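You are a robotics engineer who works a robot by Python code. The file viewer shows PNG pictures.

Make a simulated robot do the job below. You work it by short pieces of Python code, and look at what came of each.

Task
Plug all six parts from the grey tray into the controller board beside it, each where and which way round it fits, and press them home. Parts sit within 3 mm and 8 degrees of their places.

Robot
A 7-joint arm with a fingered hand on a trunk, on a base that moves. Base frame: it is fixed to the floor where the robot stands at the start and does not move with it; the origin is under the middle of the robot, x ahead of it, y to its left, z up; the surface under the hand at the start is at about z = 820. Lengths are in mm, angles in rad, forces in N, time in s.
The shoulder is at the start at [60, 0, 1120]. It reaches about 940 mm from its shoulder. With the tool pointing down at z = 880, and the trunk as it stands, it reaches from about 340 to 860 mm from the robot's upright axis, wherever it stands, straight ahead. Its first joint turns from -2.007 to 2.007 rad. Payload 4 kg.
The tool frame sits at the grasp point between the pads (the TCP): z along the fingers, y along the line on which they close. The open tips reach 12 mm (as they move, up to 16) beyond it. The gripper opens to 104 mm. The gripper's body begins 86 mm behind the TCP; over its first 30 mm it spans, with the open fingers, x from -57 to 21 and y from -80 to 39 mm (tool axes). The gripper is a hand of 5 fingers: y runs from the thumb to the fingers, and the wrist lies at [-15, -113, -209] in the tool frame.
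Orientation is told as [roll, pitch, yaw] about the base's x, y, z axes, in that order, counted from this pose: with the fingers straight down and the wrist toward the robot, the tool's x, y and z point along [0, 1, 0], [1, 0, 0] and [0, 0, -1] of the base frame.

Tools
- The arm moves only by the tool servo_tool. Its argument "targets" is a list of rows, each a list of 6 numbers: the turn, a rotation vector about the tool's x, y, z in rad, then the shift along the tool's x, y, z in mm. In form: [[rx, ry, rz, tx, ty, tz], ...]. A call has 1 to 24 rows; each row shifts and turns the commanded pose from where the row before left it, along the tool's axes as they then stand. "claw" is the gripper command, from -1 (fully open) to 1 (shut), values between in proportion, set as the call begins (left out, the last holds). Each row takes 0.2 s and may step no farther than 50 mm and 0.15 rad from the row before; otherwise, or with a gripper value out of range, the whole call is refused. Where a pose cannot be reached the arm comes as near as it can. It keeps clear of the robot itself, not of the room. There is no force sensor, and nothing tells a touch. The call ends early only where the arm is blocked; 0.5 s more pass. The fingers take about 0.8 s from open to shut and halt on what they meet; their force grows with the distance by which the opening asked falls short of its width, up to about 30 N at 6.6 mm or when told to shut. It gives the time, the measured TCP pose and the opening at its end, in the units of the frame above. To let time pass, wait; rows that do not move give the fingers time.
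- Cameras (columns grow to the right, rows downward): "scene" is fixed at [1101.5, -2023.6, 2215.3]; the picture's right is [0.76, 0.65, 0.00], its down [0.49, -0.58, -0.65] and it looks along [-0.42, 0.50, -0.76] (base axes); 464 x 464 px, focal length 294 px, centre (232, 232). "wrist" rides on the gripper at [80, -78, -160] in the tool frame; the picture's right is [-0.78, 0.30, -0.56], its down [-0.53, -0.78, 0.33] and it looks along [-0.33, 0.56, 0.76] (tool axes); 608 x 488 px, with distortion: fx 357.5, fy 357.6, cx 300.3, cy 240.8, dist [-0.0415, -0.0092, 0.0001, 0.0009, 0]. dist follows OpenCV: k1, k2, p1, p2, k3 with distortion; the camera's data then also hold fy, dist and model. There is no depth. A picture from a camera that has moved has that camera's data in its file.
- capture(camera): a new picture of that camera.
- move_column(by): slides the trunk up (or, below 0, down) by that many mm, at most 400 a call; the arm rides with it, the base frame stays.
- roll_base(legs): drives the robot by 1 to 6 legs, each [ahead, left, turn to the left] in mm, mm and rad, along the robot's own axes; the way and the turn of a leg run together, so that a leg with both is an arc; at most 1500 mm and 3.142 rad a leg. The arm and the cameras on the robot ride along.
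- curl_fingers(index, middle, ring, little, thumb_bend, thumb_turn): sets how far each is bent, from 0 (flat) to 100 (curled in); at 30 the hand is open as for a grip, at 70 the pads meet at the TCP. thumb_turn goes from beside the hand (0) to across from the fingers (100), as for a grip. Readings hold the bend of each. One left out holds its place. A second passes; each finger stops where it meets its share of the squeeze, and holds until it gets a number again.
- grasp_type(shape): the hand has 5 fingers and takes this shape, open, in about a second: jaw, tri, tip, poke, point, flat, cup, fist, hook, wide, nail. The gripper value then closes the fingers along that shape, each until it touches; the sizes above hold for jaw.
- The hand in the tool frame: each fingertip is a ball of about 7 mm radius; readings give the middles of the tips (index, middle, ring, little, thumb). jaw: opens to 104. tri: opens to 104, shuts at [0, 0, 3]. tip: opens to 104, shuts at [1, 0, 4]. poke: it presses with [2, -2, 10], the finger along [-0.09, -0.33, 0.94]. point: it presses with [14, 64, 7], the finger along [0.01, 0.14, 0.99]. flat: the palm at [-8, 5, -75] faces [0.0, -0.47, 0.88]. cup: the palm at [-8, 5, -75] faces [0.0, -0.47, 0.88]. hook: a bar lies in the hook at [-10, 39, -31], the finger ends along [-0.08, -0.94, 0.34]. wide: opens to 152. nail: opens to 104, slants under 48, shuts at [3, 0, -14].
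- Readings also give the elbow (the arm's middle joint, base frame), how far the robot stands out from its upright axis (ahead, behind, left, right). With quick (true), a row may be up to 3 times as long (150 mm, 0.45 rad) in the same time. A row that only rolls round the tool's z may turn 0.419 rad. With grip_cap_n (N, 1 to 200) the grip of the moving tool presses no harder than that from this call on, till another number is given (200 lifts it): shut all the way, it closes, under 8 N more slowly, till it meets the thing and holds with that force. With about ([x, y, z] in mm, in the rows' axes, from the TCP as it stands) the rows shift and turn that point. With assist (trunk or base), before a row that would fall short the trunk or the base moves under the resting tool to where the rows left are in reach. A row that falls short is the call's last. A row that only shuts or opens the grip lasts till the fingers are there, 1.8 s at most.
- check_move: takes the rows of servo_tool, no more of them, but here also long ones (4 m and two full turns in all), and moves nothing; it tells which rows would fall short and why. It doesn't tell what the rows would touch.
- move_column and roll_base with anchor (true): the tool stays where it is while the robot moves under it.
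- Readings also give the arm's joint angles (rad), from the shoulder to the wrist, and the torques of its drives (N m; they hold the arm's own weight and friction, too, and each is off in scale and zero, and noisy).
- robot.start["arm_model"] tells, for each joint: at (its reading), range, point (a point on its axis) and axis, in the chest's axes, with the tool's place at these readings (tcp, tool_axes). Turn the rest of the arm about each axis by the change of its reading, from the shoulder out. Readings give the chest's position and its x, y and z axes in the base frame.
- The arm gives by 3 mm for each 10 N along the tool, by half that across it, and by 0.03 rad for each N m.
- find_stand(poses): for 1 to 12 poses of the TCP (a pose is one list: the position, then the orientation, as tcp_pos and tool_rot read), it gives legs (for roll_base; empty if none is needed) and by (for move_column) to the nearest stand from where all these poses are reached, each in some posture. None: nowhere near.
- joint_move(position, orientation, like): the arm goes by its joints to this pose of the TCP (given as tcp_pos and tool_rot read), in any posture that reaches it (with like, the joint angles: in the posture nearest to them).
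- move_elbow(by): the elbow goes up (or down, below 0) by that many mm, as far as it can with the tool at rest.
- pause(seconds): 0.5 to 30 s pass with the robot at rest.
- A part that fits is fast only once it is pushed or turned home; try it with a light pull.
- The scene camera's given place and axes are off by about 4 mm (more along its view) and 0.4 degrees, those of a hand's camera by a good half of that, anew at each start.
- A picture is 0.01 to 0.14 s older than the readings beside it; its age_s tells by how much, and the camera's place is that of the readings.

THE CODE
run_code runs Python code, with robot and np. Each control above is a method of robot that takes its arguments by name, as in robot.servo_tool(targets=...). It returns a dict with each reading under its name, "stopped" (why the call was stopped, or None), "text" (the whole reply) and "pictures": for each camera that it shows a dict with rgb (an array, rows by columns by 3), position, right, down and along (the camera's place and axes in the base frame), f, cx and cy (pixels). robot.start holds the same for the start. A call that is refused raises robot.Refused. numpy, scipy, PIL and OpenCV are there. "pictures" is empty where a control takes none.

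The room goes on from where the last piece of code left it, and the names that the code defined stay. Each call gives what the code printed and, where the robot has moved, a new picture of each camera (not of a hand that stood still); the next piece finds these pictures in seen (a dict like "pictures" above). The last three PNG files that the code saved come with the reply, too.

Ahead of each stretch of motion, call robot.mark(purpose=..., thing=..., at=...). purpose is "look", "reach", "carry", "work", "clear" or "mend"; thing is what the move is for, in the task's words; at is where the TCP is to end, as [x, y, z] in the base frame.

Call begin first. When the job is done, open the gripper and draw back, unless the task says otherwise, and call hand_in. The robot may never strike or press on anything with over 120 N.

Request:
begin()

```text
The code runs in /workdir/runs/start0.
clock: 0.0
tcp_pos: [494.4, 252.5, 1137.2]
tool_rot: [-0.002, 0.002, 0.001]
gripper_width: 103.7
shape: jaw
bend: [30.0, 30.0, 30.0, 30.0, 30.0, 97.0]
fingertips: [[5.9, 58.1, 3.9], [-11.0, 59.6, 4.2], [-28.4, 58.7, -0.1], [-42.7, 56.2, -18.9], [-0.3, -59.2, 1.9]]
joint angles: [-0.305, 0.204, 0.377, 1.719, -0.653, 0.798, 1.018]
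joint torques: [-0.87, -11.57, 0.76, -7.1, -0.62, -0.37, -0.08]
elbow: [130.1, 21.3, 1463.3]
trunk travel left (down, up): [-700.0, 290.0]
robot x, y, heading: [2.0, -3.3, -0.001]
stands out: [571.0, 276.0, 295.0, 276.0]
chest position: [1.6, 1.7, 1119.7]
chest axes: [[1.0, 0.0, -0.001], [0.0, 1.0, -0.0012], [0.001, 0.0012, 1.0]]
at 0 s; pictures: scene, wrist
```

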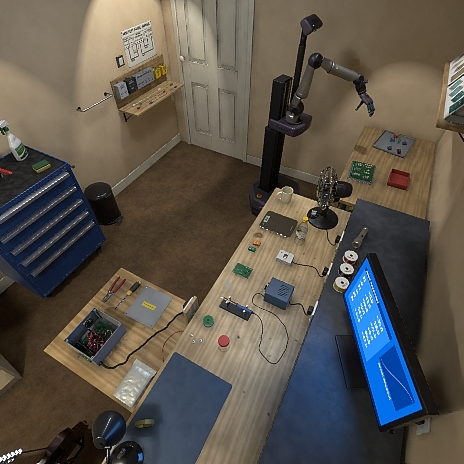

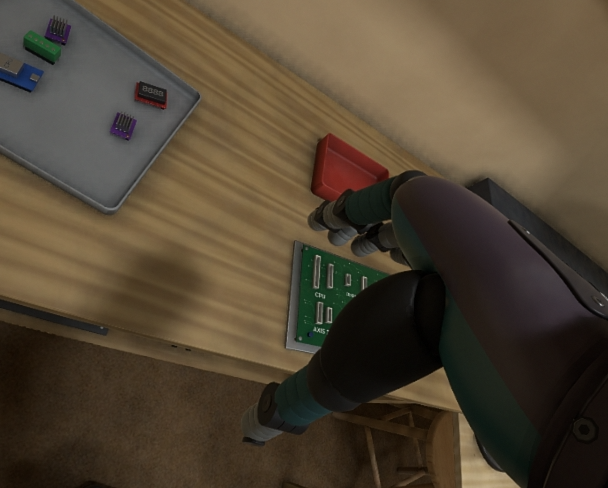

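```python
import numpy as np, cv2, json
from PIL import Image
s=robot.start
for k,v in s.items():
    if k!='pictures': print(k, v if k!='text' else '')
for c,p in s['pictures'].items():
    print(c,{k:(v if k!='rgb' else v.shape) for k,v in p.items()})
def up(img,box,sc,name):
    x0,y0,x1,y1=box
    im=Image.fromarray(img[y0:y1,x0:x1]).resize((int((x1-x0)*sc),int((y1-y0)*sc)),Image.LANCZOS); im.save(name)
up(s['pictures']['scene']['rgb'],(330,100,450,220),8,'a.png')
up(s['pictures']['wrist']['rgb'],(0,0,220,220),5,'b.png')
up(s['pictures']['wrist']['rgb'],(270,220,420,370),7,'c.png')
```

```text
stopped None
text 
clock 0.0
tcp_pos [494.4, 252.5, 1137.2]
tool_rot [-0.002, 0.002, 0.001]
gripper_width 103.7
shape jaw
bend [30.0, 30.0, 30.0, 30.0, 30.0, 97.0]
fingertips [[5.9, 58.1, 3.9], [-11.0, 59.6, 4.2], [-28.4, 58.7, -0.1], [-42.7, 56.2, -18.9], [-0.3, -59.2, 1.9]]
joint angles [-0.305, 0.204, 0.377, 1.719, -0.653, 0.798, 1.018]
joint torques [-0.87, -11.57, 0.76, -7.1, -0.62, -0.37, -0.08]
elbow [130.1, 21.3, 1463.3]
trunk travel left (down, up) [-700.0, 290.0]
robot x, y, heading [2.0, -3.3, -0.001]
stands out [571.0, 276.0, 295.0, 276.0]
chest position [1.6, 1.7, 1119.7]
chest axes [[1.0, 0.0, -0.001], [0.0, 1.0, -0.0012], [0.001, 0.0012, 1.0]]
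arm_model {'at': [-0.30543, 0.20455, 0.37699, 1.71828, -0.65258, 0.79814, 1.01718], 'range': [[-1.95477, 1.95477], [-0.31416, 2.70526], [-2.56563, 2.56563], [0.03491, 2.6529], [-2.86234, 2.86234], [-2.00713, 2.00713], [-3.00197, 3.00197]], 'point': [[59.0, -1.3, -99.8], [58.9, -1.4, 0.2], [79.1, 4.9, 103.0], [126.4, 19.6, 343.0], [207.1, 87.9, 306.1], [378.7, 232.9, 227.7], [420.9, 233.0, 171.9]], 'axis': [[0.001, 0.0012, -1.0], [-0.3008, 0.9537, 0.0009], [0.1927, 0.0599, 0.9794], [-0.6235, 0.7782, 0.0751], [0.7211, 0.6096, -0.3293], [-0.6788, 0.5265, -0.5118], [0.6026, 0.0012, -0.798]], 'slides': [False, False, False, False, False, False, False], 'tcp': [492.4, 248.3, 18.6], 'tool_axes': [[0.0, 1.0, 0.0016], [1.0, 0.0, 0.001], [0.001, 0.0016, -1.0]]}
scene {'position': array([ 1101.5, -2023.6,  2215.3]), 'right': array([0.7641, 0.6451, 0.    ]), 'down': array([ 0.4881, -0.578 , -0.654 ]), 'along': array([-0.4219,  0.4997, -0.7565]), 'f': 294.5, 'cx': 232.0, 'cy': 232.0, 'age_s': 0.091, 'rgb': (464, 464, 3)}
wrist {'position': array([ 416.6,  330.9, 1297.6]), 'right': array([ 0.2957, -0.7763,  0.5567]), 'down': array([-0.7774, -0.5343, -0.3322]), 'along': array([ 0.5553, -0.3345, -0.7615]), 'f': 357.5, 'cx': 300.3, 'cy': 240.8, 'fy': 357.6, 'dist': array([-0.0415, -0.0092,  0.0001,  0.0009,  0.    ]), 'model': 'radial', 'age_s': 0.016, 'rgb': (488, 608, 3)}
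at 0 s; pictures: a.png, b.png, c.png
```

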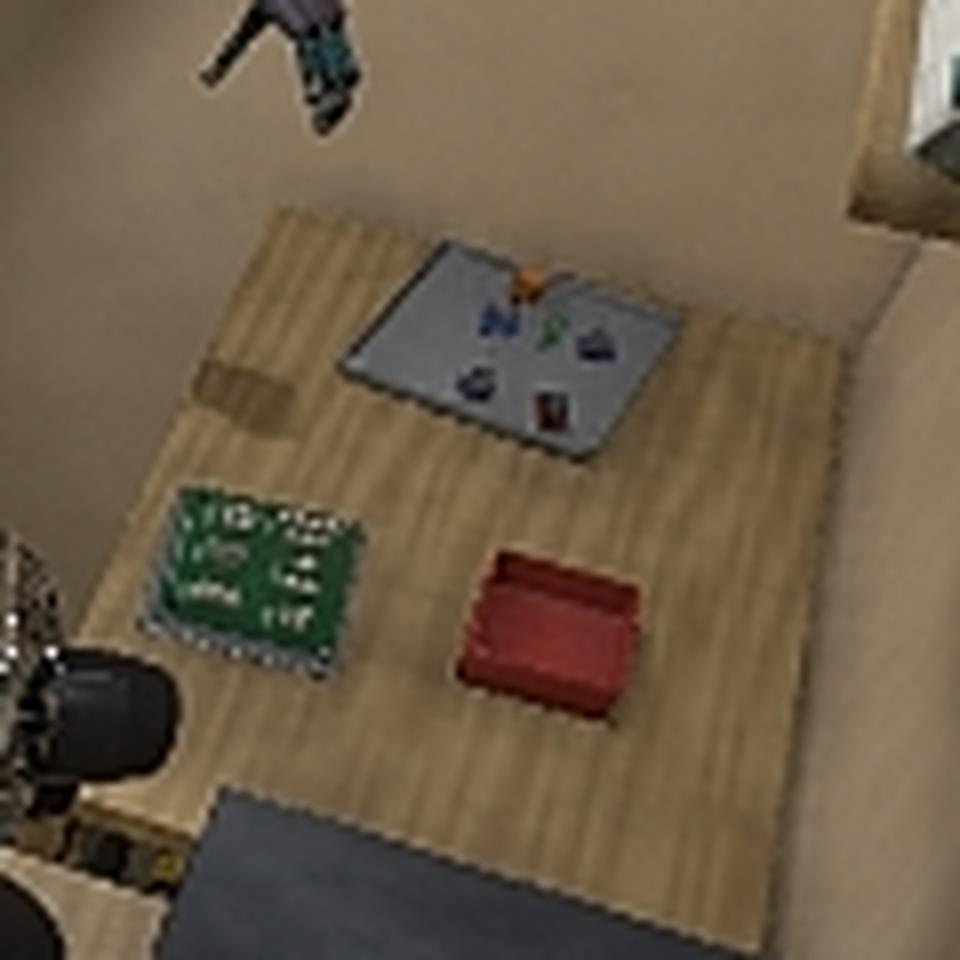

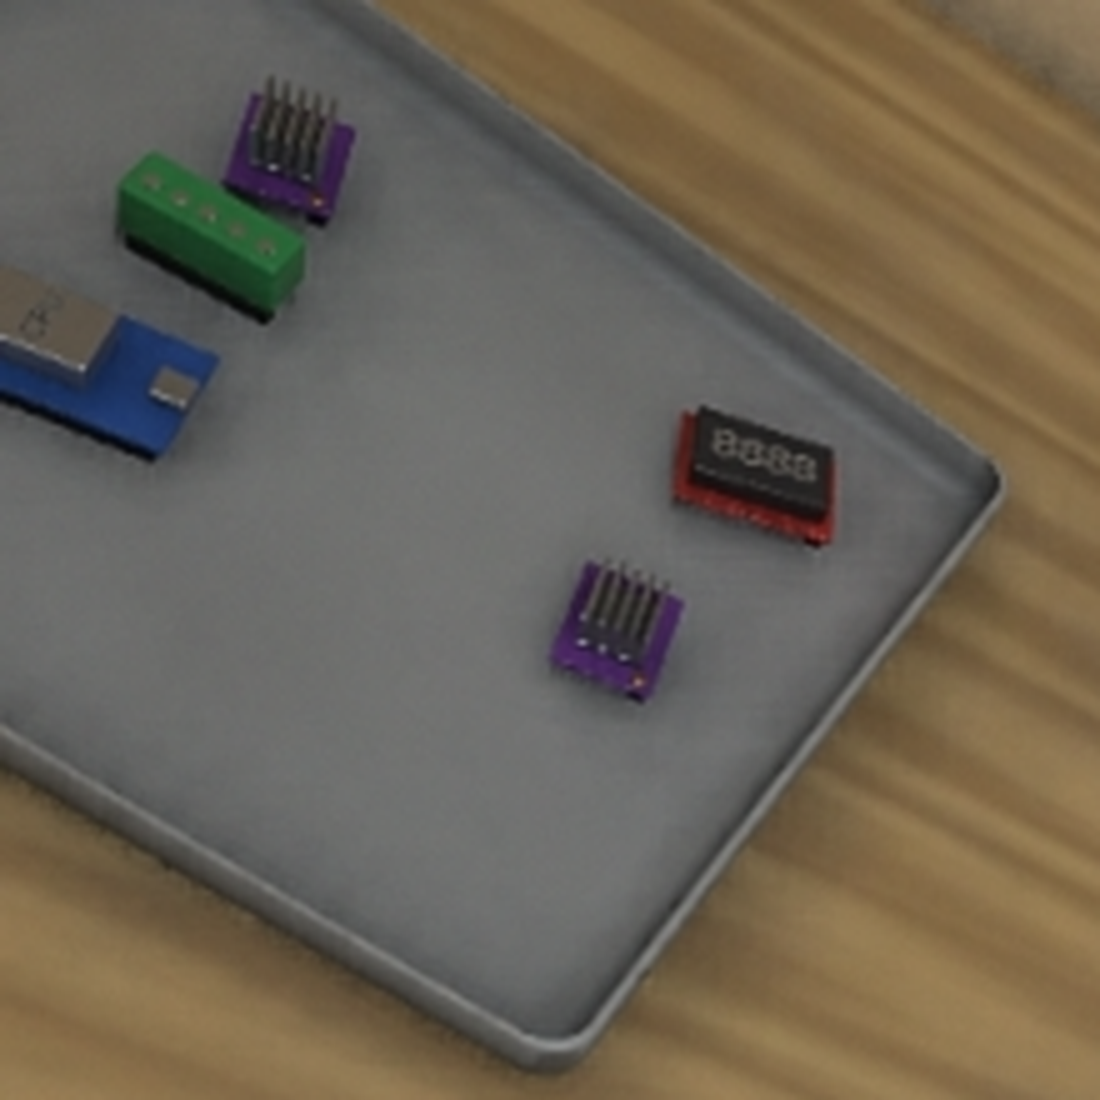

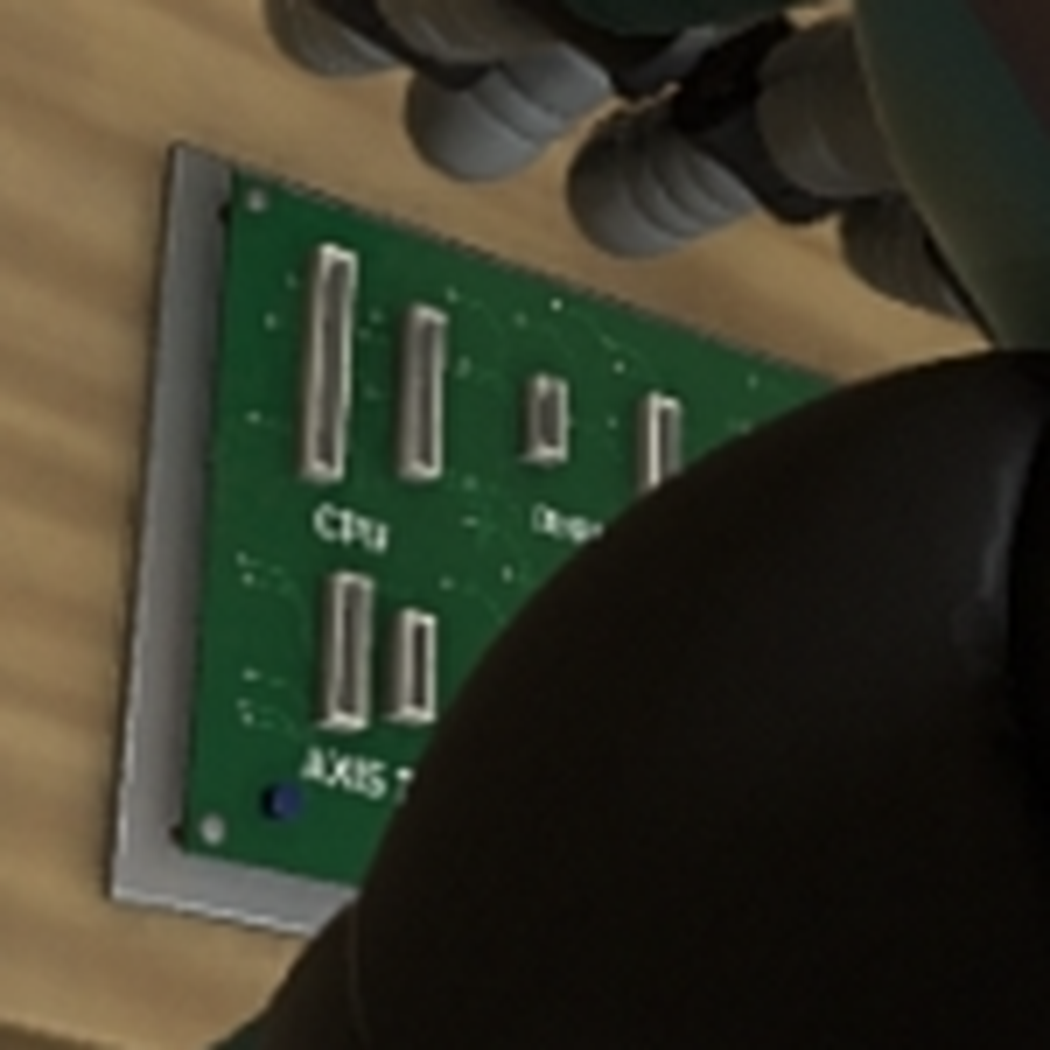

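```python
from scipy.spatial.transform import Rotation as Rot
R0=np.array([[0,1,0],[1,0,0],[0,0,-1.]]).T
def Rtool(rpy): return Rot.from_euler('xyz',rpy).as_matrix()@R0
def rpy_of(R): return Rot.from_matrix(R@R0.T).as_euler('xyz')
def Kof(p): return np.array([[p['f'],0,p['cx']],[0,p.get('fy',p['f']),p['cy']],[0,0,1.]])
def Rc(p):
    M=np.array([p['right'],p['down'],p['along']]).T
    u,_,vt=np.linalg.svd(M); return u@vt
def ray(p,uv):
    uv=np.array(uv,float).reshape(-1,1,2)
    n=cv2.undistortPoints(uv,Kof(p),np.array(p.get('dist',np.zeros(5)),float)).reshape(-1,2)
    d=np.c_[n,np.ones(len(n))]@Rc(p).T
    return d/np.linalg.norm(d,axis=1,keepdims=True)
def bp(p,uv,z):
    d=ray(p,uv); o=np.array(p['position'])
    return o+d*((z-o[2])/d[:,2])[:,None]
def proj(p,X):
    X=np.array(X,float).reshape(-1,3)
    c=(X-p['position'])@Rc(p)
    uv,_=cv2.projectPoints(c.reshape(-1,1,3),np.zeros(3),np.zeros(3),Kof(p),np.array(p.get('dist',np.zeros(5)),float))
    return uv.reshape(-1,2)
np.set_printoptions(precision=2,suppress=True,linewidth=160)
S=s['pictures']['scene'];W0=s['pictures']['wrist']
def sc(x,y): return (330+x/8-.5,100+y/8-.5)
print('tray',bp(S,[sc(445,240),sc(682,318),sc(587,460),sc(340,372)],830))
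print('parts',bp(S,[sc(527,285),sc(500,320),sc(552,332),sc(597,345),sc(478,383),sc(551,410)],835))
print('board',bp(S,[sc(182,487),sc(365,525),sc(330,668),sc(145,615)],830))
print('table',bp(S,[sc(280,207),sc(845,340),sc(70,640)],820))
print('red',bp(S,[sc(500,552),sc(640,587),sc(610,700),sc(460,660)],850))
print('wrist parts',bp(W0,[(57,30),(42,45),(124,126),(151,95),(10,70)],835))
print('wrist board',bp(W0,[(270+235/7,220+170/7),(270+187/7,220+850/7),(270+180/7,220+147/7),(270+112/7,220+895/7)],830))
print('wrist tray',bp(W0,[(200,96),(110,210)],830))
print('tcp in scene',proj(S,s['tcp_pos']))
up(S['rgb'],(250,0,464,260),4.5,'a.png')
```

```text
tray [[592.09 690.87 830.  ]
 [846.19 699.27 830.  ]
 [859.98 374.44 830.  ]
 [608.66 365.22 830.  ]]
parts [[697.21 647.77 835.  ]
 [700.57 560.64 835.  ]
 [751.15 573.24 835.  ]
 [796.18 579.04 835.  ]
 [727.26 429.01 835.  ]
 [802.26 429.13 835.  ]]
board [[ 571.42   71.84  830.  ]
 [ 733.78  128.43  830.  ]
 [ 795.4   -99.    830.  ]
 [ 632.95 -136.68  830.  ]]
table [[ 417.35  659.08  820.  ]
 [ 991.1   787.19  820.  ]
 [ 592.94 -201.83  820.  ]]
red [[ 853.03  138.84  850.  ]
 [ 971.87  170.21  850.  ]
 [1006.51   -9.33  850.  ]
 [ 884.45  -40.81  850.  ]]
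wrist parts [[816.48 597.63 835.  ]
 [778.77 592.42 835.  ]
 [744.41 444.88 835.  ]
 [820.92 447.57 835.  ]
 [716.01 590.03 835.  ]]
wrist board [[755.43 117.4  830.  ]
 [597.38  71.55 830.  ]
 [751.77 133.32 830.  ]
 [580.51  85.46 830.  ]]
wrist tray [[887.91 393.49 830.  ]
 [626.36 390.47 830.  ]]
tcp in scene [[365.91 111.11]]
at 0 s; pictures: a.png
```

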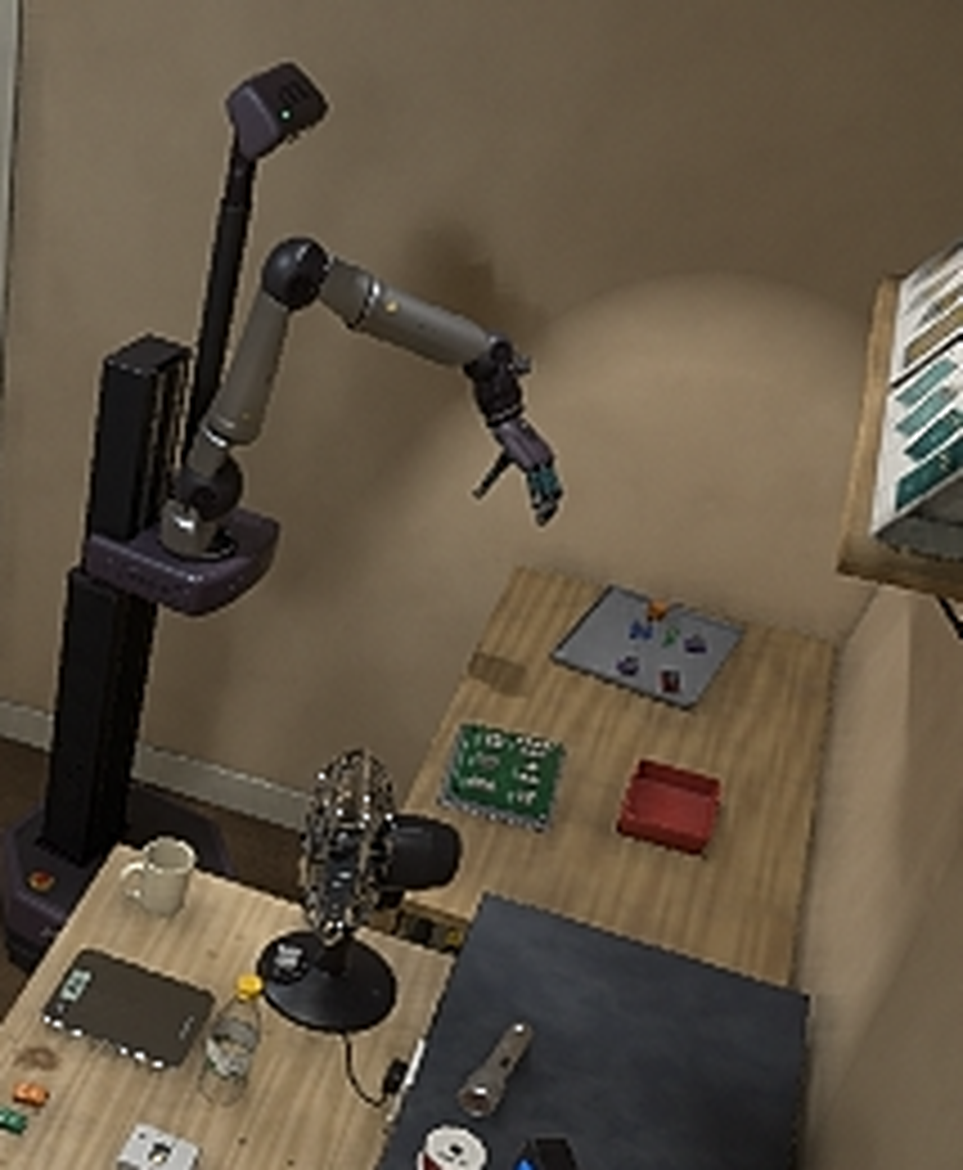

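```python
def sc2(x,y): return (250+x/4.5-.5,y/4.5-.5)
print('wall foot',bp(S,[sc2(5,750),sc2(300,850)],0))
print('fan base',bp(S,[sc2(328,985)],820),bp(S,[sc2(328,985)],750))
print('other table',bp(S,[sc2(120,848),sc2(452,960),sc2(485,897),sc2(808,995)],820))
print('edge by wrist',bp(W0,[(0,298),(200,352),(460,412)],820))
print('back edge by wrist',bp(W0,[(190,0),(300,78),(440,170)],820))
for poses in ([[816,598,850,0,0,0],[700,-80,860,0,0,0]],
              [[816,598,850,0,0,-0.8],[816,598,850,0,0,0.8],[700,-80,860,0,0,0.3],[700,-80,860,0,0,-1.3],[700,-80,860,0,0,1.8]],
              [[816,598,850,0,0,-1.4],[816,598,850,0,0,1.6],[740,-80,860,0,0,0.3],[740,-80,860,0,0,-1.3],[740,-80,860,0,0,1.8]]):
    r=robot.find_stand(poses=poses); print(r['text'])
```

```text
wall foot [[-650.64  407.23    0.  ]
 [ 175.29  561.19    0.  ]]
fan base [[ 698.17 -631.85  820.  ]] [[ 677.94 -562.02  750.  ]]
other table [[ 295.85 -576.91  820.  ]
 [ 812.93 -468.51  820.  ]
 [ 791.26 -308.73  820.  ]
 [1236.01 -203.66  820.  ]]
edge by wrist [[ 477.64  424.85  820.  ]
 [ 522.98  199.13  820.  ]
 [ 637.79 -345.11  820.  ]]
back edge by wrist [[1090.73  521.35  820.  ]
 [1131.52  261.79  820.  ]
 [1246.15 -204.36  820.  ]]
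legs: [[225.0, 225.0, 0.0]]
by: 0.0
legs: [[225.0, 225.0, 0.0]]
by: 0.0
legs: None
by: None
at 0 s; pictures: scene, wrist
```

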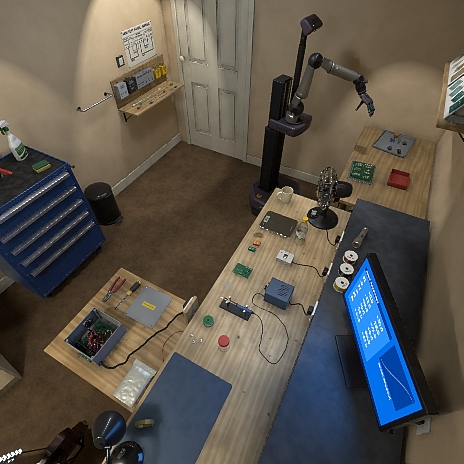

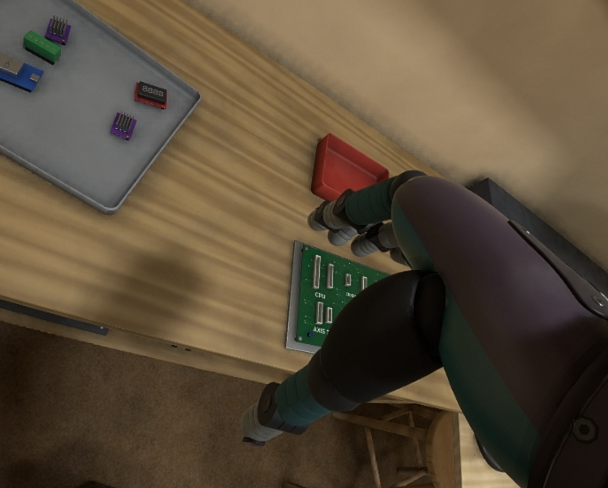

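```python
up(S['rgb'],(170,120,350,220),6,'a.png')
up(W0['rgb'],(0,260,608,488),2,'b.png')
```

```text
at 0 s; pictures: a.png, b.png
```

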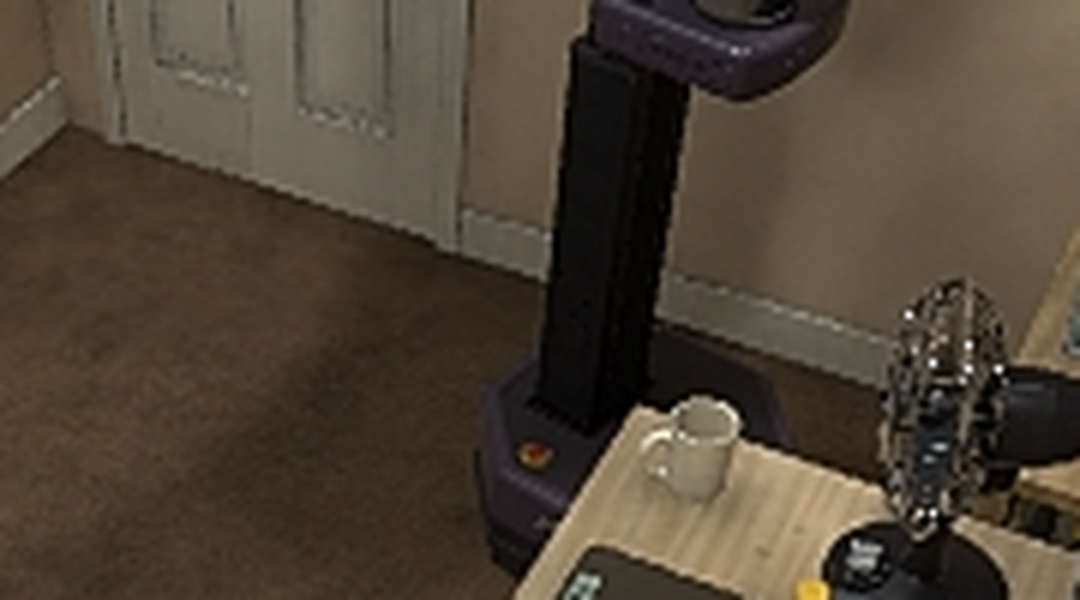

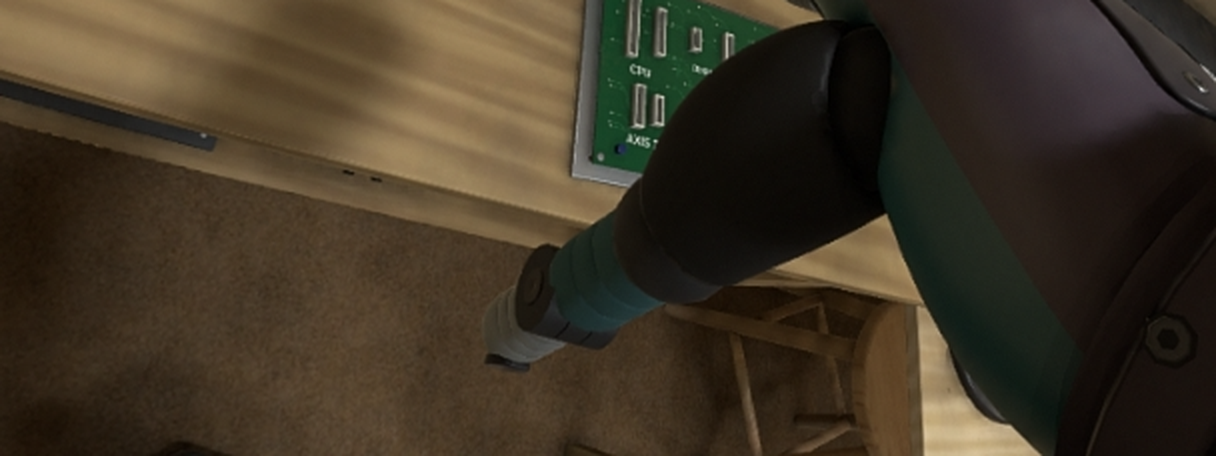

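```python
def sc3(x,y): return (170+x/6-.5,120+y/6-.5)
P=bp(S,[sc3(70,125),sc3(465,256),sc3(545,281),sc3(680,322),sc3(880,386)],0);print(P)
th=0.2
U=np.array([np.cos(th),np.sin(th),0]);V=np.array([-np.sin(th),np.cos(th),0])
print(P@V)
print(bp(W0,[(0,298),(107,327),(190,345),(283,356),(440,405)],820)@U)
print(bp(W0,[(330,400),(380,470),(440,420)],450))
print(robot.check_move.__doc__)
```

```text
[[-1725.75   253.07     0.  ]
 [ -735.44   442.91     0.  ]
 [ -557.07   481.83     0.  ]
 [ -270.15   548.08     0.  ]
 [  135.11   631.95     0.  ]]
[590.88 580.19 582.9  590.83 592.51]
[552.52 553.09 557.54 575.44 560.92]
[[ 643.08 -296.29  450.  ]
 [ 529.33 -525.22  450.  ]
 [ 746.44 -763.03  450.  ]]
None
at 0 s; pictures: none, as the robot has not moved
```

```python
from scipy.spatial.transform import Slerp
import pickle
state={'p':np.array(s['tcp_pos']),'R':Rtool(s['tool_rot'])}
last=s
views={'w0':dict(W0,tcp=np.array(s['tcp_pos']),rot=np.array(s['tool_rot']))}
Rt0=Rtool(s['tool_rot'])
camp=Rt0.T@(W0['position']-np.array(s['tcp_pos'])); camR=Rt0.T@Rc(W0)
print(camp,camR.T)
def fakecam(p,R):
    q=dict(W0); M=R@camR
    q.update(position=np.array(p)+R@camp,right=M[:,0],down=M[:,1],along=M[:,2]); return q
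def rows_from(poses,p0=None,R0_=None):
    p=state['p'] if p0 is None else p0; R=state['R'] if R0_ is None else R0_
    rows=[]
    for q,Q in poses:
        rows.append(list(map(float,np.r_[Rot.from_matrix(R.T@Q).as_rotvec(),R.T@(q-p)]))); p,R=q,Q
    return rows
def path(wps,vmax=46,wmax=0.14,blend=40,ease=True,nmin=1,p0=None,R0_=None):
    """smooth path through waypoints [(pos,R)], corners rounded"""
    P=[state['p'] if p0 is None else p0]+[np.array(w[0],float) for w in wps]
    Q=[state['R'] if R0_ is None else R0_]+[w[1] for w in wps]
    c=[max(np.linalg.norm(P[i+1]-P[i])/vmax,np.linalg.norm(Rot.from_matrix(Q[i].T@Q[i+1]).as_rotvec())/wmax,1e-6) for i in range(len(wps))]
    T=np.r_[0,np.cumsum(c)]; sl=Slerp(T,Rot.from_matrix(np.array(Q))); P=np.array(P)
    def pos(t): return np.array([np.interp(t,T,P[:,k]) for k in range(3)])
    def at(t):
        h=min(blend/vmax,t,T[-1]-t); ts=np.clip(np.linspace(t-h,t+h,9),0,T[-1])
        return np.mean([pos(x) for x in ts],0), sl(ts).mean().as_matrix()
    n=max(nmin,int(np.ceil(T[-1])))
    w=np.ones(n)
    if ease and T[-1]>1.2:
        while True:
            w=np.ones(n); w[0]=.55; w[-1]=.35
            if n>3: w[-2]=.75
            if w.sum()>=T[-1]: break
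            n+=1
    ts=np.cumsum(w)/w.sum()*T[-1]
    out=[at(min(t,T[-1])) for t in ts]; out[-1]=(P[-1],Q[-1]); return out
def report(r):
    print('t',r['clock'],'stopped',r['stopped'],'tcp',r['tcp_pos'],r['tool_rot'],'w',r['gripper_width'],'err',np.array(r['tcp_pos'])-state['p'], 'rerr',Rot.from_matrix(Rtool(r['tool_rot'])@state['R'].T).as_rotvec()*1000)
    print('  q',r['joint angles'],'tips',r['fingertips'])
def run(poses,name=None,**kw):
    global last
    for i in range(0,len(poses),24):
        ch=poses[i:i+24]
        r=robot.servo_tool(targets=rows_from(ch),**kw)
        state['p'],state['R']=ch[-1]; last=r
        if r['stopped']: print(r['text']); break
    report(r)
    if name: keep(r,name)
    return r
def keep(r,name):
    if 'wrist' in r['pictures']:
        views[name]=dict(r['pictures']['wrist'],tcp=np.array(r['tcp_pos']),rot=np.array(r['tool_rot']),tips=r['fingertips'])
    else: print('no picture')
def check(poses):
    print(robot.check_move(targets=rows_from(poses))['text'])
def Ry(yaw,roll=0,pitch=0): return Rtool([roll,pitch,yaw])
bc=np.array([[597,72,835],[755,117,835],[817,-110,835],[655,-150,835]])
for p,R in [((640,-130,960),Ry(0)),((620,-150,960),Ry(0)),((590,-100,950),Ry(0.28)),((660,-130,950),Ry(0.5)),((600,-160,940),Ry(0)),((640,-160,920),Ry(0.28))]:
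    print(p,proj(fakecam(p,R),bc).round().tolist())
```

```text
[  78.16  -78.04 -160.4 ] [[-0.78  0.29 -0.56]
 [-0.53 -0.78  0.33]
 [-0.33  0.56  0.76]]
(640, -130, 960) [[-107.0, 245.0], [7.0, 59.0], [264.0, 173.0], [236.0, 330.0]]
(620, -150, 960) [[-111.0, 202.0], [3.0, 31.0], [256.0, 150.0], [225.0, 298.0]]
(590, -100, 950) [[54.0, 164.0], [167.0, 55.0], [343.0, 194.0], [296.0, 318.0]]
(660, -130, 950) [[-18.0, 139.0], [151.0, 58.0], [318.0, 231.0], [221.0, 359.0]]
(600, -160, 940) [[-109.0, 155.0], [9.0, -7.0], [264.0, 122.0], [234.0, 267.0]]
(640, -160, 920) [[-88.0, 105.0], [84.0, -9.0], [302.0, 162.0], [230.0, 304.0]]
at 0 s; pictures: none, as the robot has not moved
```

```python
handpoly=np.array([(608,270),(540,225),(480,195),(415,165),(345,187),(303,212),(303,232),(335,252),(370,262),(385,275),(350,297),(320,348),(268,380),(236,440),(255,450),(310,435),(345,410),(440,370),(490,470),(510,488),(608,488)],np.int32)
mask=np.zeros((488,608),np.uint8); cv2.fillPoly(mask,[handpoly],1)
g=np.array([bc[0]+(bc[1]-bc[0])*a+(bc[3]-bc[0])*b for a in np.linspace(0,1,6) for b in np.linspace(0,1,8)])
def free(uv,m=8):
    ok=(uv[:,0]>m)&(uv[:,0]<608-m)&(uv[:,1]>m)&(uv[:,1]<488-m)
    if not ok.all(): return False
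    return not mask[uv[:,1].astype(int),uv[:,0].astype(int)].any()
res=[]
for yaw in (0,0.28,0.5,0.8):
  best=None
  for z in range(920,1080,15):
    for x in range(560,760,15):
      for y in range(-200,0,15):
        c=fakecam((x,y,z),Ry(yaw)); uv=proj(c,g)
        if free(uv):
            d=np.linalg.norm(g-c['position'],axis=1).mean()
            if best is None or d<best[0]: best=(d,x,y,z,proj(c,bc).round().tolist())
  print(yaw,best)
```

```text
0 (np.float64(352.3085348974426), 605, -80, 965, [[10.0, 246.0], [90.0, 79.0], [307.0, 181.0], [291.0, 321.0]])
0.28 (np.float64(353.5070756812426), 590, -140, 935, [[13.0, 111.0], [142.0, 11.0], [328.0, 162.0], [275.0, 283.0]])
0.5 (np.float64(338.8281287226053), 665, -80, 965, [[12.0, 212.0], [169.0, 112.0], [332.0, 276.0], [243.0, 415.0]])
0.8 (np.float64(298.40970000076294), 695, -95, 920, [[19.0, 123.0], [218.0, 87.0], [349.0, 303.0], [198.0, 432.0]])
at 0 s; pictures: none, as the robot has not moved
```

```python
tgt=np.array([692,-100,930.])
ps=path([(tgt,Ry(0.8))])
check(ps)
robot.mark(purpose="look",thing="controller board",at=tgt.tolist())
r=run(ps,'b1')
print(r['text'])
up(views['b1']['rgb'],(0,70,370,450),3.2,'a.png')
```

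```text
every row is in reach
fingertips at the last pose, as now bent (base frame): [[727.0, -57.0, 927.0], [740.0, -68.0, 926.0], [752.0, -80.0, 930.0], [762.0, -91.0, 949.0], [650.0, -145.0, 928.0]]
t 3.6 stopped None tcp [692.1, -100.7, 930.7] [-0.001, -0.003, 0.798] w 103.7 err [ 0.1 -0.7  0.7] rerr [ 1.45 -2.81 -2.  ]
  q [0.766, 1.169, 0.916, 1.121, -0.307, 0.792, -1.026] tips [[5.9, 58.1, 3.9], [-11.0, 59.6, 4.2], [-28.4, 58.7, -0.1], [-42.7, 56.2, -18.9], [-0.3, -59.2, 1.9]]
no picture
clock: 3.6
tcp_pos: [692.1, -100.7, 930.7]
tool_rot: [-0.001, -0.003, 0.798]
gripper_width: 103.7
shape: jaw
bend: [30.0, 30.0, 30.0, 30.0, 30.0, 97.0]
fingertips: [[5.9, 58.1, 3.9], [-11.0, 59.6, 4.2], [-28.4, 58.7, -0.1], [-42.7, 56.2, -18.9], [-0.3, -59.2, 1.9]]
joint angles: [0.766, 1.169, 0.916, 1.121, -0.307, 0.792, -1.026]
joint torques: [-0.55, -21.52, 6.14, -3.54, 0.59, -0.45, -0.03]
elbow: [294.1, -224.7, 1259.3]
joints allow a turn about the tool's z of: [3.142, -0.873]
trunk travel left (down, up): [-700.0, 290.0]
robot x, y, heading: [2.0, -3.3, -0.001]
stands out: [773.0, 276.0, 276.0, 304.0]
chest position: [2.6, 0.8, 1120.5]
chest axes: [[1.0, 0.0, -0.0019], [0.0, 1.0, 0.0004], [0.0019, -0.0004, 1.0]]
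Traceback (most recent call last):
  File "code8", line 8, in <module>
    up(views['b1']['rgb'],(0,70,370,450),3.2,'a.png')
       ~~~~~^^^^^^
KeyError: 'b1'
at 4 s; pictures: scene, wrist
```

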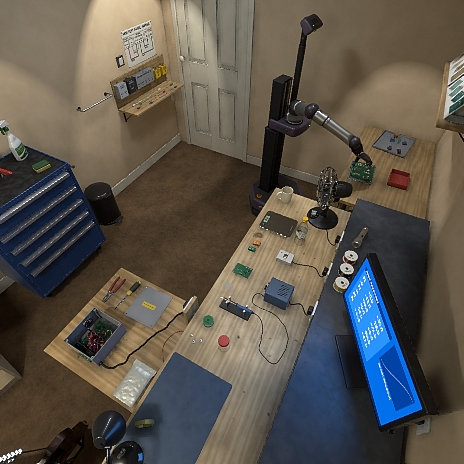

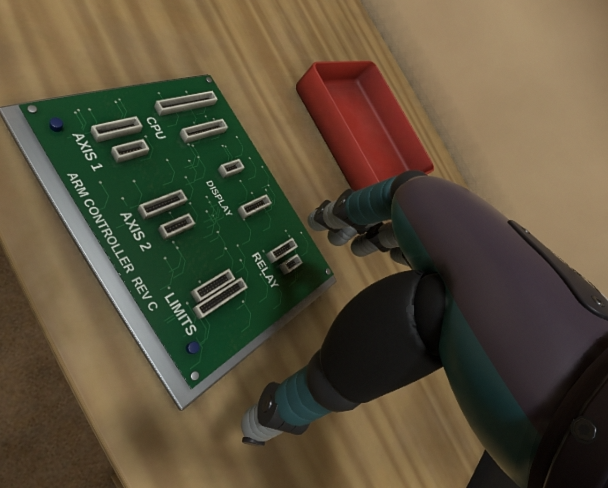

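```python
def snap(name,n=1):
    global last
    ims=[]
    for i in range(n):
        r=robot.capture(camera='wrist'); ims.append(r['pictures']['wrist']['rgb'].astype(np.float32))
    v=dict(r['pictures']['wrist']); v['rgb']=np.clip(np.mean(ims,0)+.5,0,255).astype(np.uint8)
    src=r if 'tcp_pos' in r else last
    v.update(tcp=np.array(src['tcp_pos']),rot=np.array(src['tool_rot']),tips=np.array(src['fingertips']))
    views[name]=v
    if n>1: print('noise',np.std(ims[0]-ims[1]))
    return v,r
def keep(r,name): snap(name,3)
v,r=snap('b1',3); print(r['text'])
Rt=Rtool(v['rot']); print(Rt.T@(v['position']-v['tcp']), (Rt.T@Rc(v)).T*1000, camR.T*1000)
def ortho(v,z,c,ang,w,h,sc,name=None,grid=0):
    """top view: image up = direction ang, image right = ang-90deg"""
    a=np.array([np.cos(ang),np.sin(ang),0]); b=np.array([np.sin(ang),-np.cos(ang),0])
    jj,ii=np.meshgrid(np.arange(int(w*sc)),np.arange(int(h*sc)))
    X=np.r_[c[:2],z]+((jj-w*sc/2)/sc)[...,None]*b+((h*sc/2-ii)/sc)[...,None]*a
    uv=proj(v,X.reshape(-1,3)).reshape(jj.shape+(2,)).astype(np.float32)
    im=cv2.remap(v['rgb'],uv[...,0],uv[...,1],cv2.INTER_CUBIC)
    if name: Image.fromarray(im).save(name)
    return im
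up(v['rgb'],(0,70,370,450),3.2,'a.png')
ortho(v,842,np.array([700,-15.]),0.28,260,190,5,'b.png');
```

```text
noise 2.6652255
taken
[  79.7   -79.48 -160.12] [[-775.4   297.24 -557.14]
 [-536.5  -775.43  332.98]
 [-333.05  557.1   760.74]] [[-777.73  293.81 -555.71]
 [-532.82 -777.19  334.78]
 [-333.53  556.46  760.99]]
at 4 s; pictures: a.png, b.png
```

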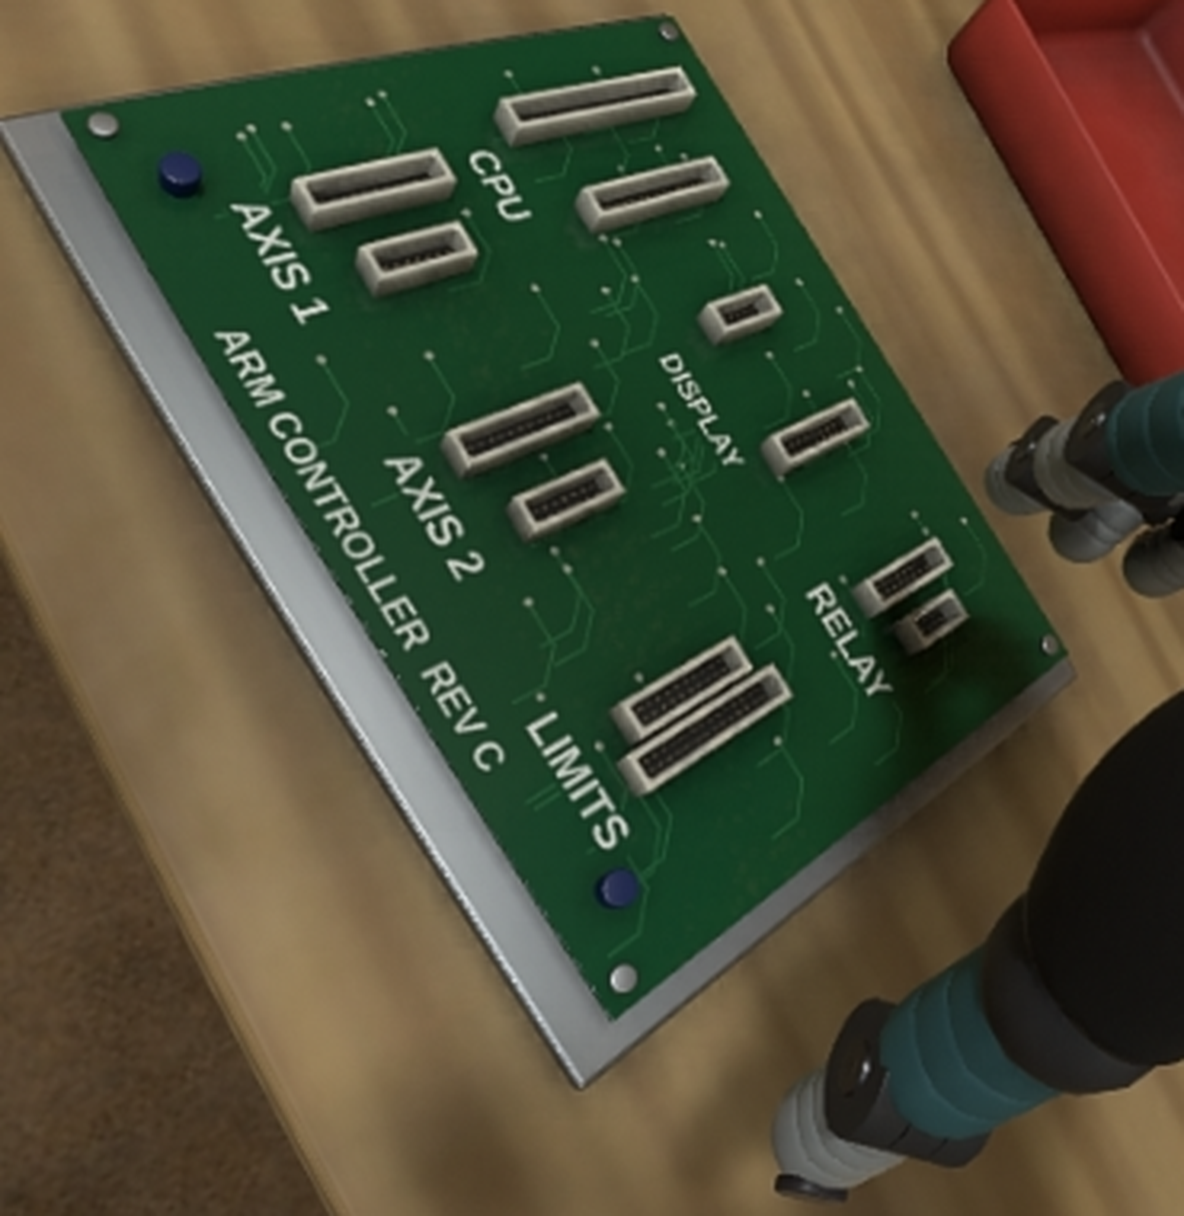

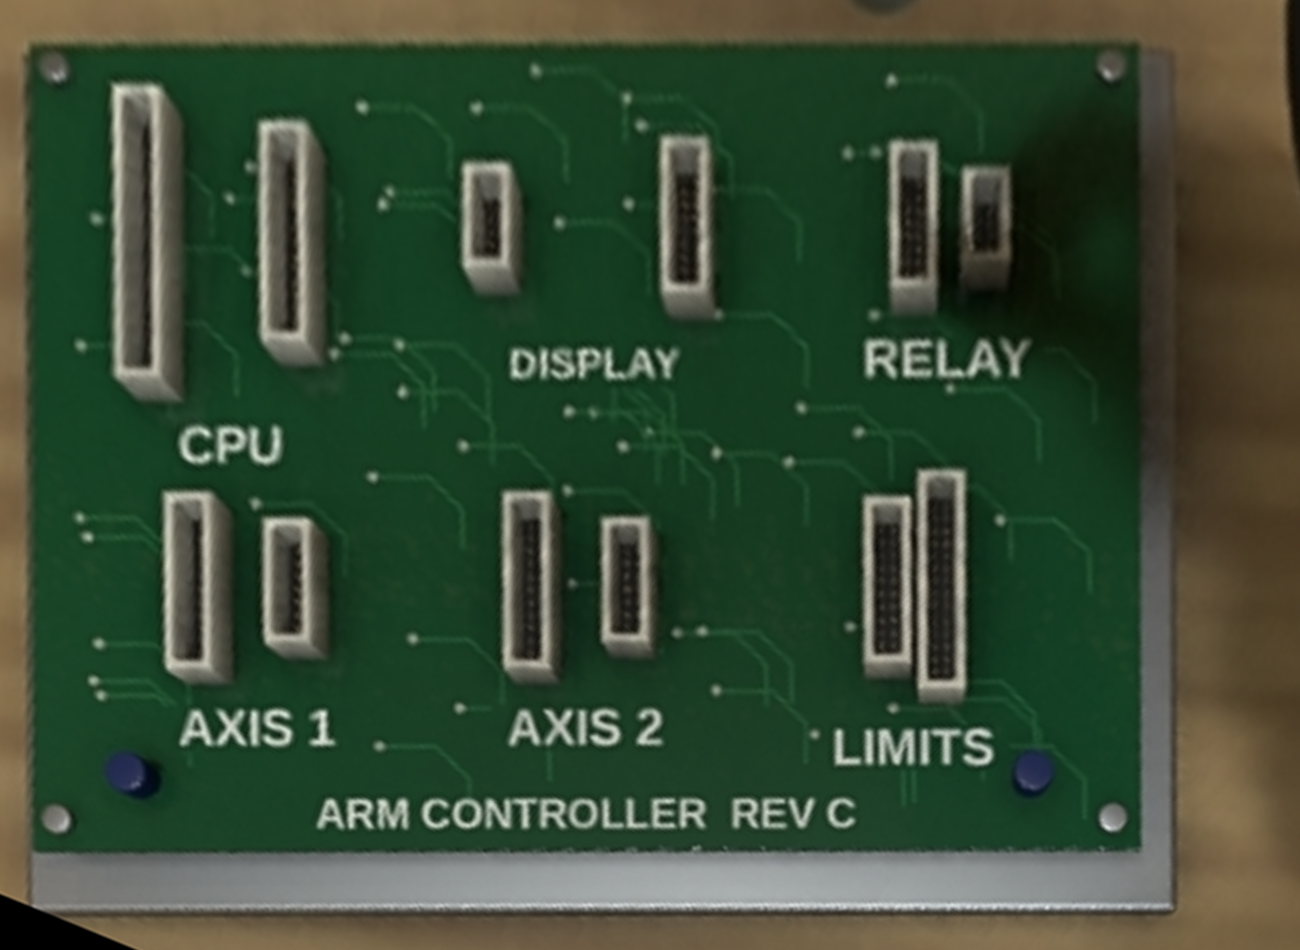

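```python
am=s['arm_model']; q_at=np.array(am['at']); AX=np.array(am['axis']); AX/=np.linalg.norm(AX,axis=1,keepdims=True); PT=np.array(am['point']); RG=np.array(am['range'])
TR=np.array(am['tool_axes']).T
def fk(q,full=False):
    R=np.eye(3); t=np.zeros(3); pts=[];axs=[]
    for i in range(7):
        pts.append(R@PT[i]+t); axs.append(R@AX[i])
        Ri=Rot.from_rotvec(AX[i]*(q[i]-q_at[i])).as_matrix()
        t=R@(PT[i]-Ri@PT[i])+t; R=R@Ri
    p=R@np.array(am['tcp'])+t
    return (p,R@TR,np.array(pts),np.array(axs)) if full else (p,R@TR)
print(fk(last['joint angles'])[0]+last['chest position'],last['tcp_pos'])
def ik(p,R,chest,q0,head=0,it=80):
    H=Rot.from_euler('z',head).as_matrix()
    p=H.T@(np.array(p)-chest); R=H.T@R; q=np.array(q0,float)
    for k in range(it):
        a,A,pts,axs=fk(q,True)
        e=np.r_[(p-a)/300,Rot.from_matrix(R@A.T).as_rotvec()]
        if np.abs(e).max()<1e-3: return q
        J=np.r_[np.cross(axs,a-pts).T/300,axs.T]
        w=np.where(((q<RG[:,0]+.06))|((q>RG[:,1]-.06)),0.05,1.)
        dq=w*(J.T@np.linalg.solve((J*w)@J.T+1e-3*np.eye(6),e)); dq*=min(1,0.3/np.abs(dq).max())
        q=np.clip(q+dq,RG[:,0]+.05,RG[:,1]-.05)
    return None
def yawrange(p,chest,head=0):
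    q0=ik(p,Ry(0.3),chest,[0,0.9,0,1.4,0,0.5,0],head,200)
    if q0 is None: return None
    out=[]
    for sg in(-1,1):
        q=q0;y=0.3
        while abs(y)<4:
            q2=ik(p,Ry(y+sg*.1),chest,q,head,40)
            if q2 is None: break
            q=q2;y+=sg*.1
        out.append(round(np.degrees(y)))
    return out
for ch in ([156,236,1120],[175,260,1120],[175,260,1050]):
    print(ch,[yawrange(p,np.array(ch)) for p in ([816,598,845],[780,590,845],[715,665,845],[820,447,845],[745,445,845],[725,85,860],[765,-60,860],[655,65,860],[695,-80,860])])
```

```text
[ 691.59 -100.57  932.02] [692.1, -100.7, 930.7]
[156, 236, 1120] [[-57, 103], [-74, 120], [-69, 132], [-97, 126], [-149, 195], [-206, 178], [-160, 86], [-229, 189], [-201, 126]]
[175, 260, 1120] [[-69, 115], [-92, 138], [-86, 149], [-120, 138], [-166, 206], [-212, 178], [-166, 86], [-229, 189], [-206, 126]]
[175, 260, 1050] [[-74, 120], [-92, 138], [-86, 155], [-115, 143], [-160, 206], [-206, 172], [-160, 92], [-223, 183], [-195, 115]]
at 4 s; pictures: none, as the robot has not moved
```

```python
def tri(obs):
    A=np.zeros((3,3));b=np.zeros(3);L=[]
    for n,uv in obs:
        v=views[n]; d=ray(v,[uv])[0]; M=np.eye(3)-np.outer(d,d); A+=M;b+=M@v['position'];L.append((M,v['position']))
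    X=np.linalg.solve(A,b); return X,np.array([np.linalg.norm(M@(X-o)) for M,o in L])
print('red',tri([('w0',(327,133)),('b1',(315,62))]))
print('cap',tri([('w0',(270+285/7-.5,220+800/7-.5)),('b1',(180/3.2-.5,70+170/3.2-.5))]))
print('screw',tri([('w0',(270+256/7-.5,220+199/7-.5)),('b1',(668/3.2-.5,70+31/3.2-.5))]))
print('screw',tri([('w0',(270+212/7-.5,220+828/7-.5)),('b1',(103/3.2-.5,70+123/3.2-.5))]))
robot.mark(purpose="reach",thing="parts in the grey tray",at=[868,289,930])
r=robot.roll_base(legs=[[192,232,0.2]]); last=r
print(r['text'])
state['p']=np.array(r['tcp_pos']);state['R']=Rtool(r['tool_rot'])
v,_=snap('t0',3)
```

```text
red (array([932.36, 178.49, 862.44]), array([33.57, 33.57]))
cap (array([612.  ,  64.02, 848.95]), array([0.93, 0.93]))
screw (array([741.41, 118.02, 846.26]), array([0.83, 0.83]))
screw (array([599.75,  77.32, 845.73]), array([1.13, 1.13]))
clock: 6.0
tcp_pos: [868.9, 284.7, 929.7]
tool_rot: [-0.002, -0.004, 0.995]
gripper_width: 103.4
shape: jaw
bend: [30.0, 30.0, 30.0, 30.0, 30.0, 97.0]
fingertips: [[5.9, 58.1, 3.9], [-11.0, 59.6, 4.2], [-28.4, 58.7, -0.1], [-42.7, 56.2, -18.9], [-0.3, -59.2, 1.9]]
joint angles: [0.766, 1.169, 0.916, 1.119, -0.307, 0.794, -1.026]
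joint torques: [-0.49, -21.06, 5.8, -3.78, 0.45, -0.38, -0.05]
elbow: [500.0, 84.2, 1260.4]
trunk travel left (down, up): [-701.0, 289.0]
robot x, y, heading: [171.8, 245.3, 0.198]
stands out: [773.0, 276.0, 276.0, 303.0]
chest position: [172.9, 249.3, 1121.2]
chest axes: [[0.9808, 0.1949, -0.0021], [-0.1949, 0.9808, 0.0003], [0.0021, 0.0001, 1.0]]
noise 6.7043858
at 6 s; pictures: scene, wrist
```

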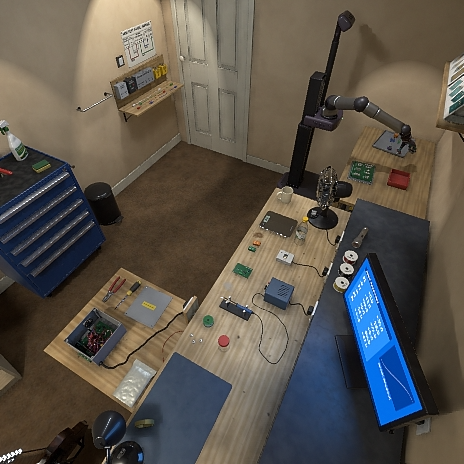

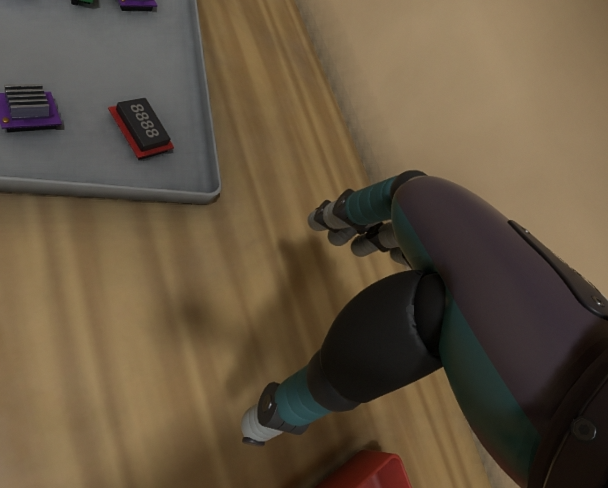

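```python
v,_=snap('t0',8)
print(v['position'],v['right'],v['down'],v['along'],views['t0']['age_s'])
up(v['rgb'],(0,70,90,150),12,'a.png')
up(v['rgb'],(95,85,185,170),12,'b.png')
up(v['rgb'],(50,0,180,30),9,'c.png')
```

```text
noise 1.0995228
[ 758.5  262.2 1089.1] [ 0.81 -0.18  0.56] [ 0.03 -0.94 -0.33] [ 0.59  0.29 -0.76] 0.039
at 6 s; pictures: a.png, b.png, c.png
```

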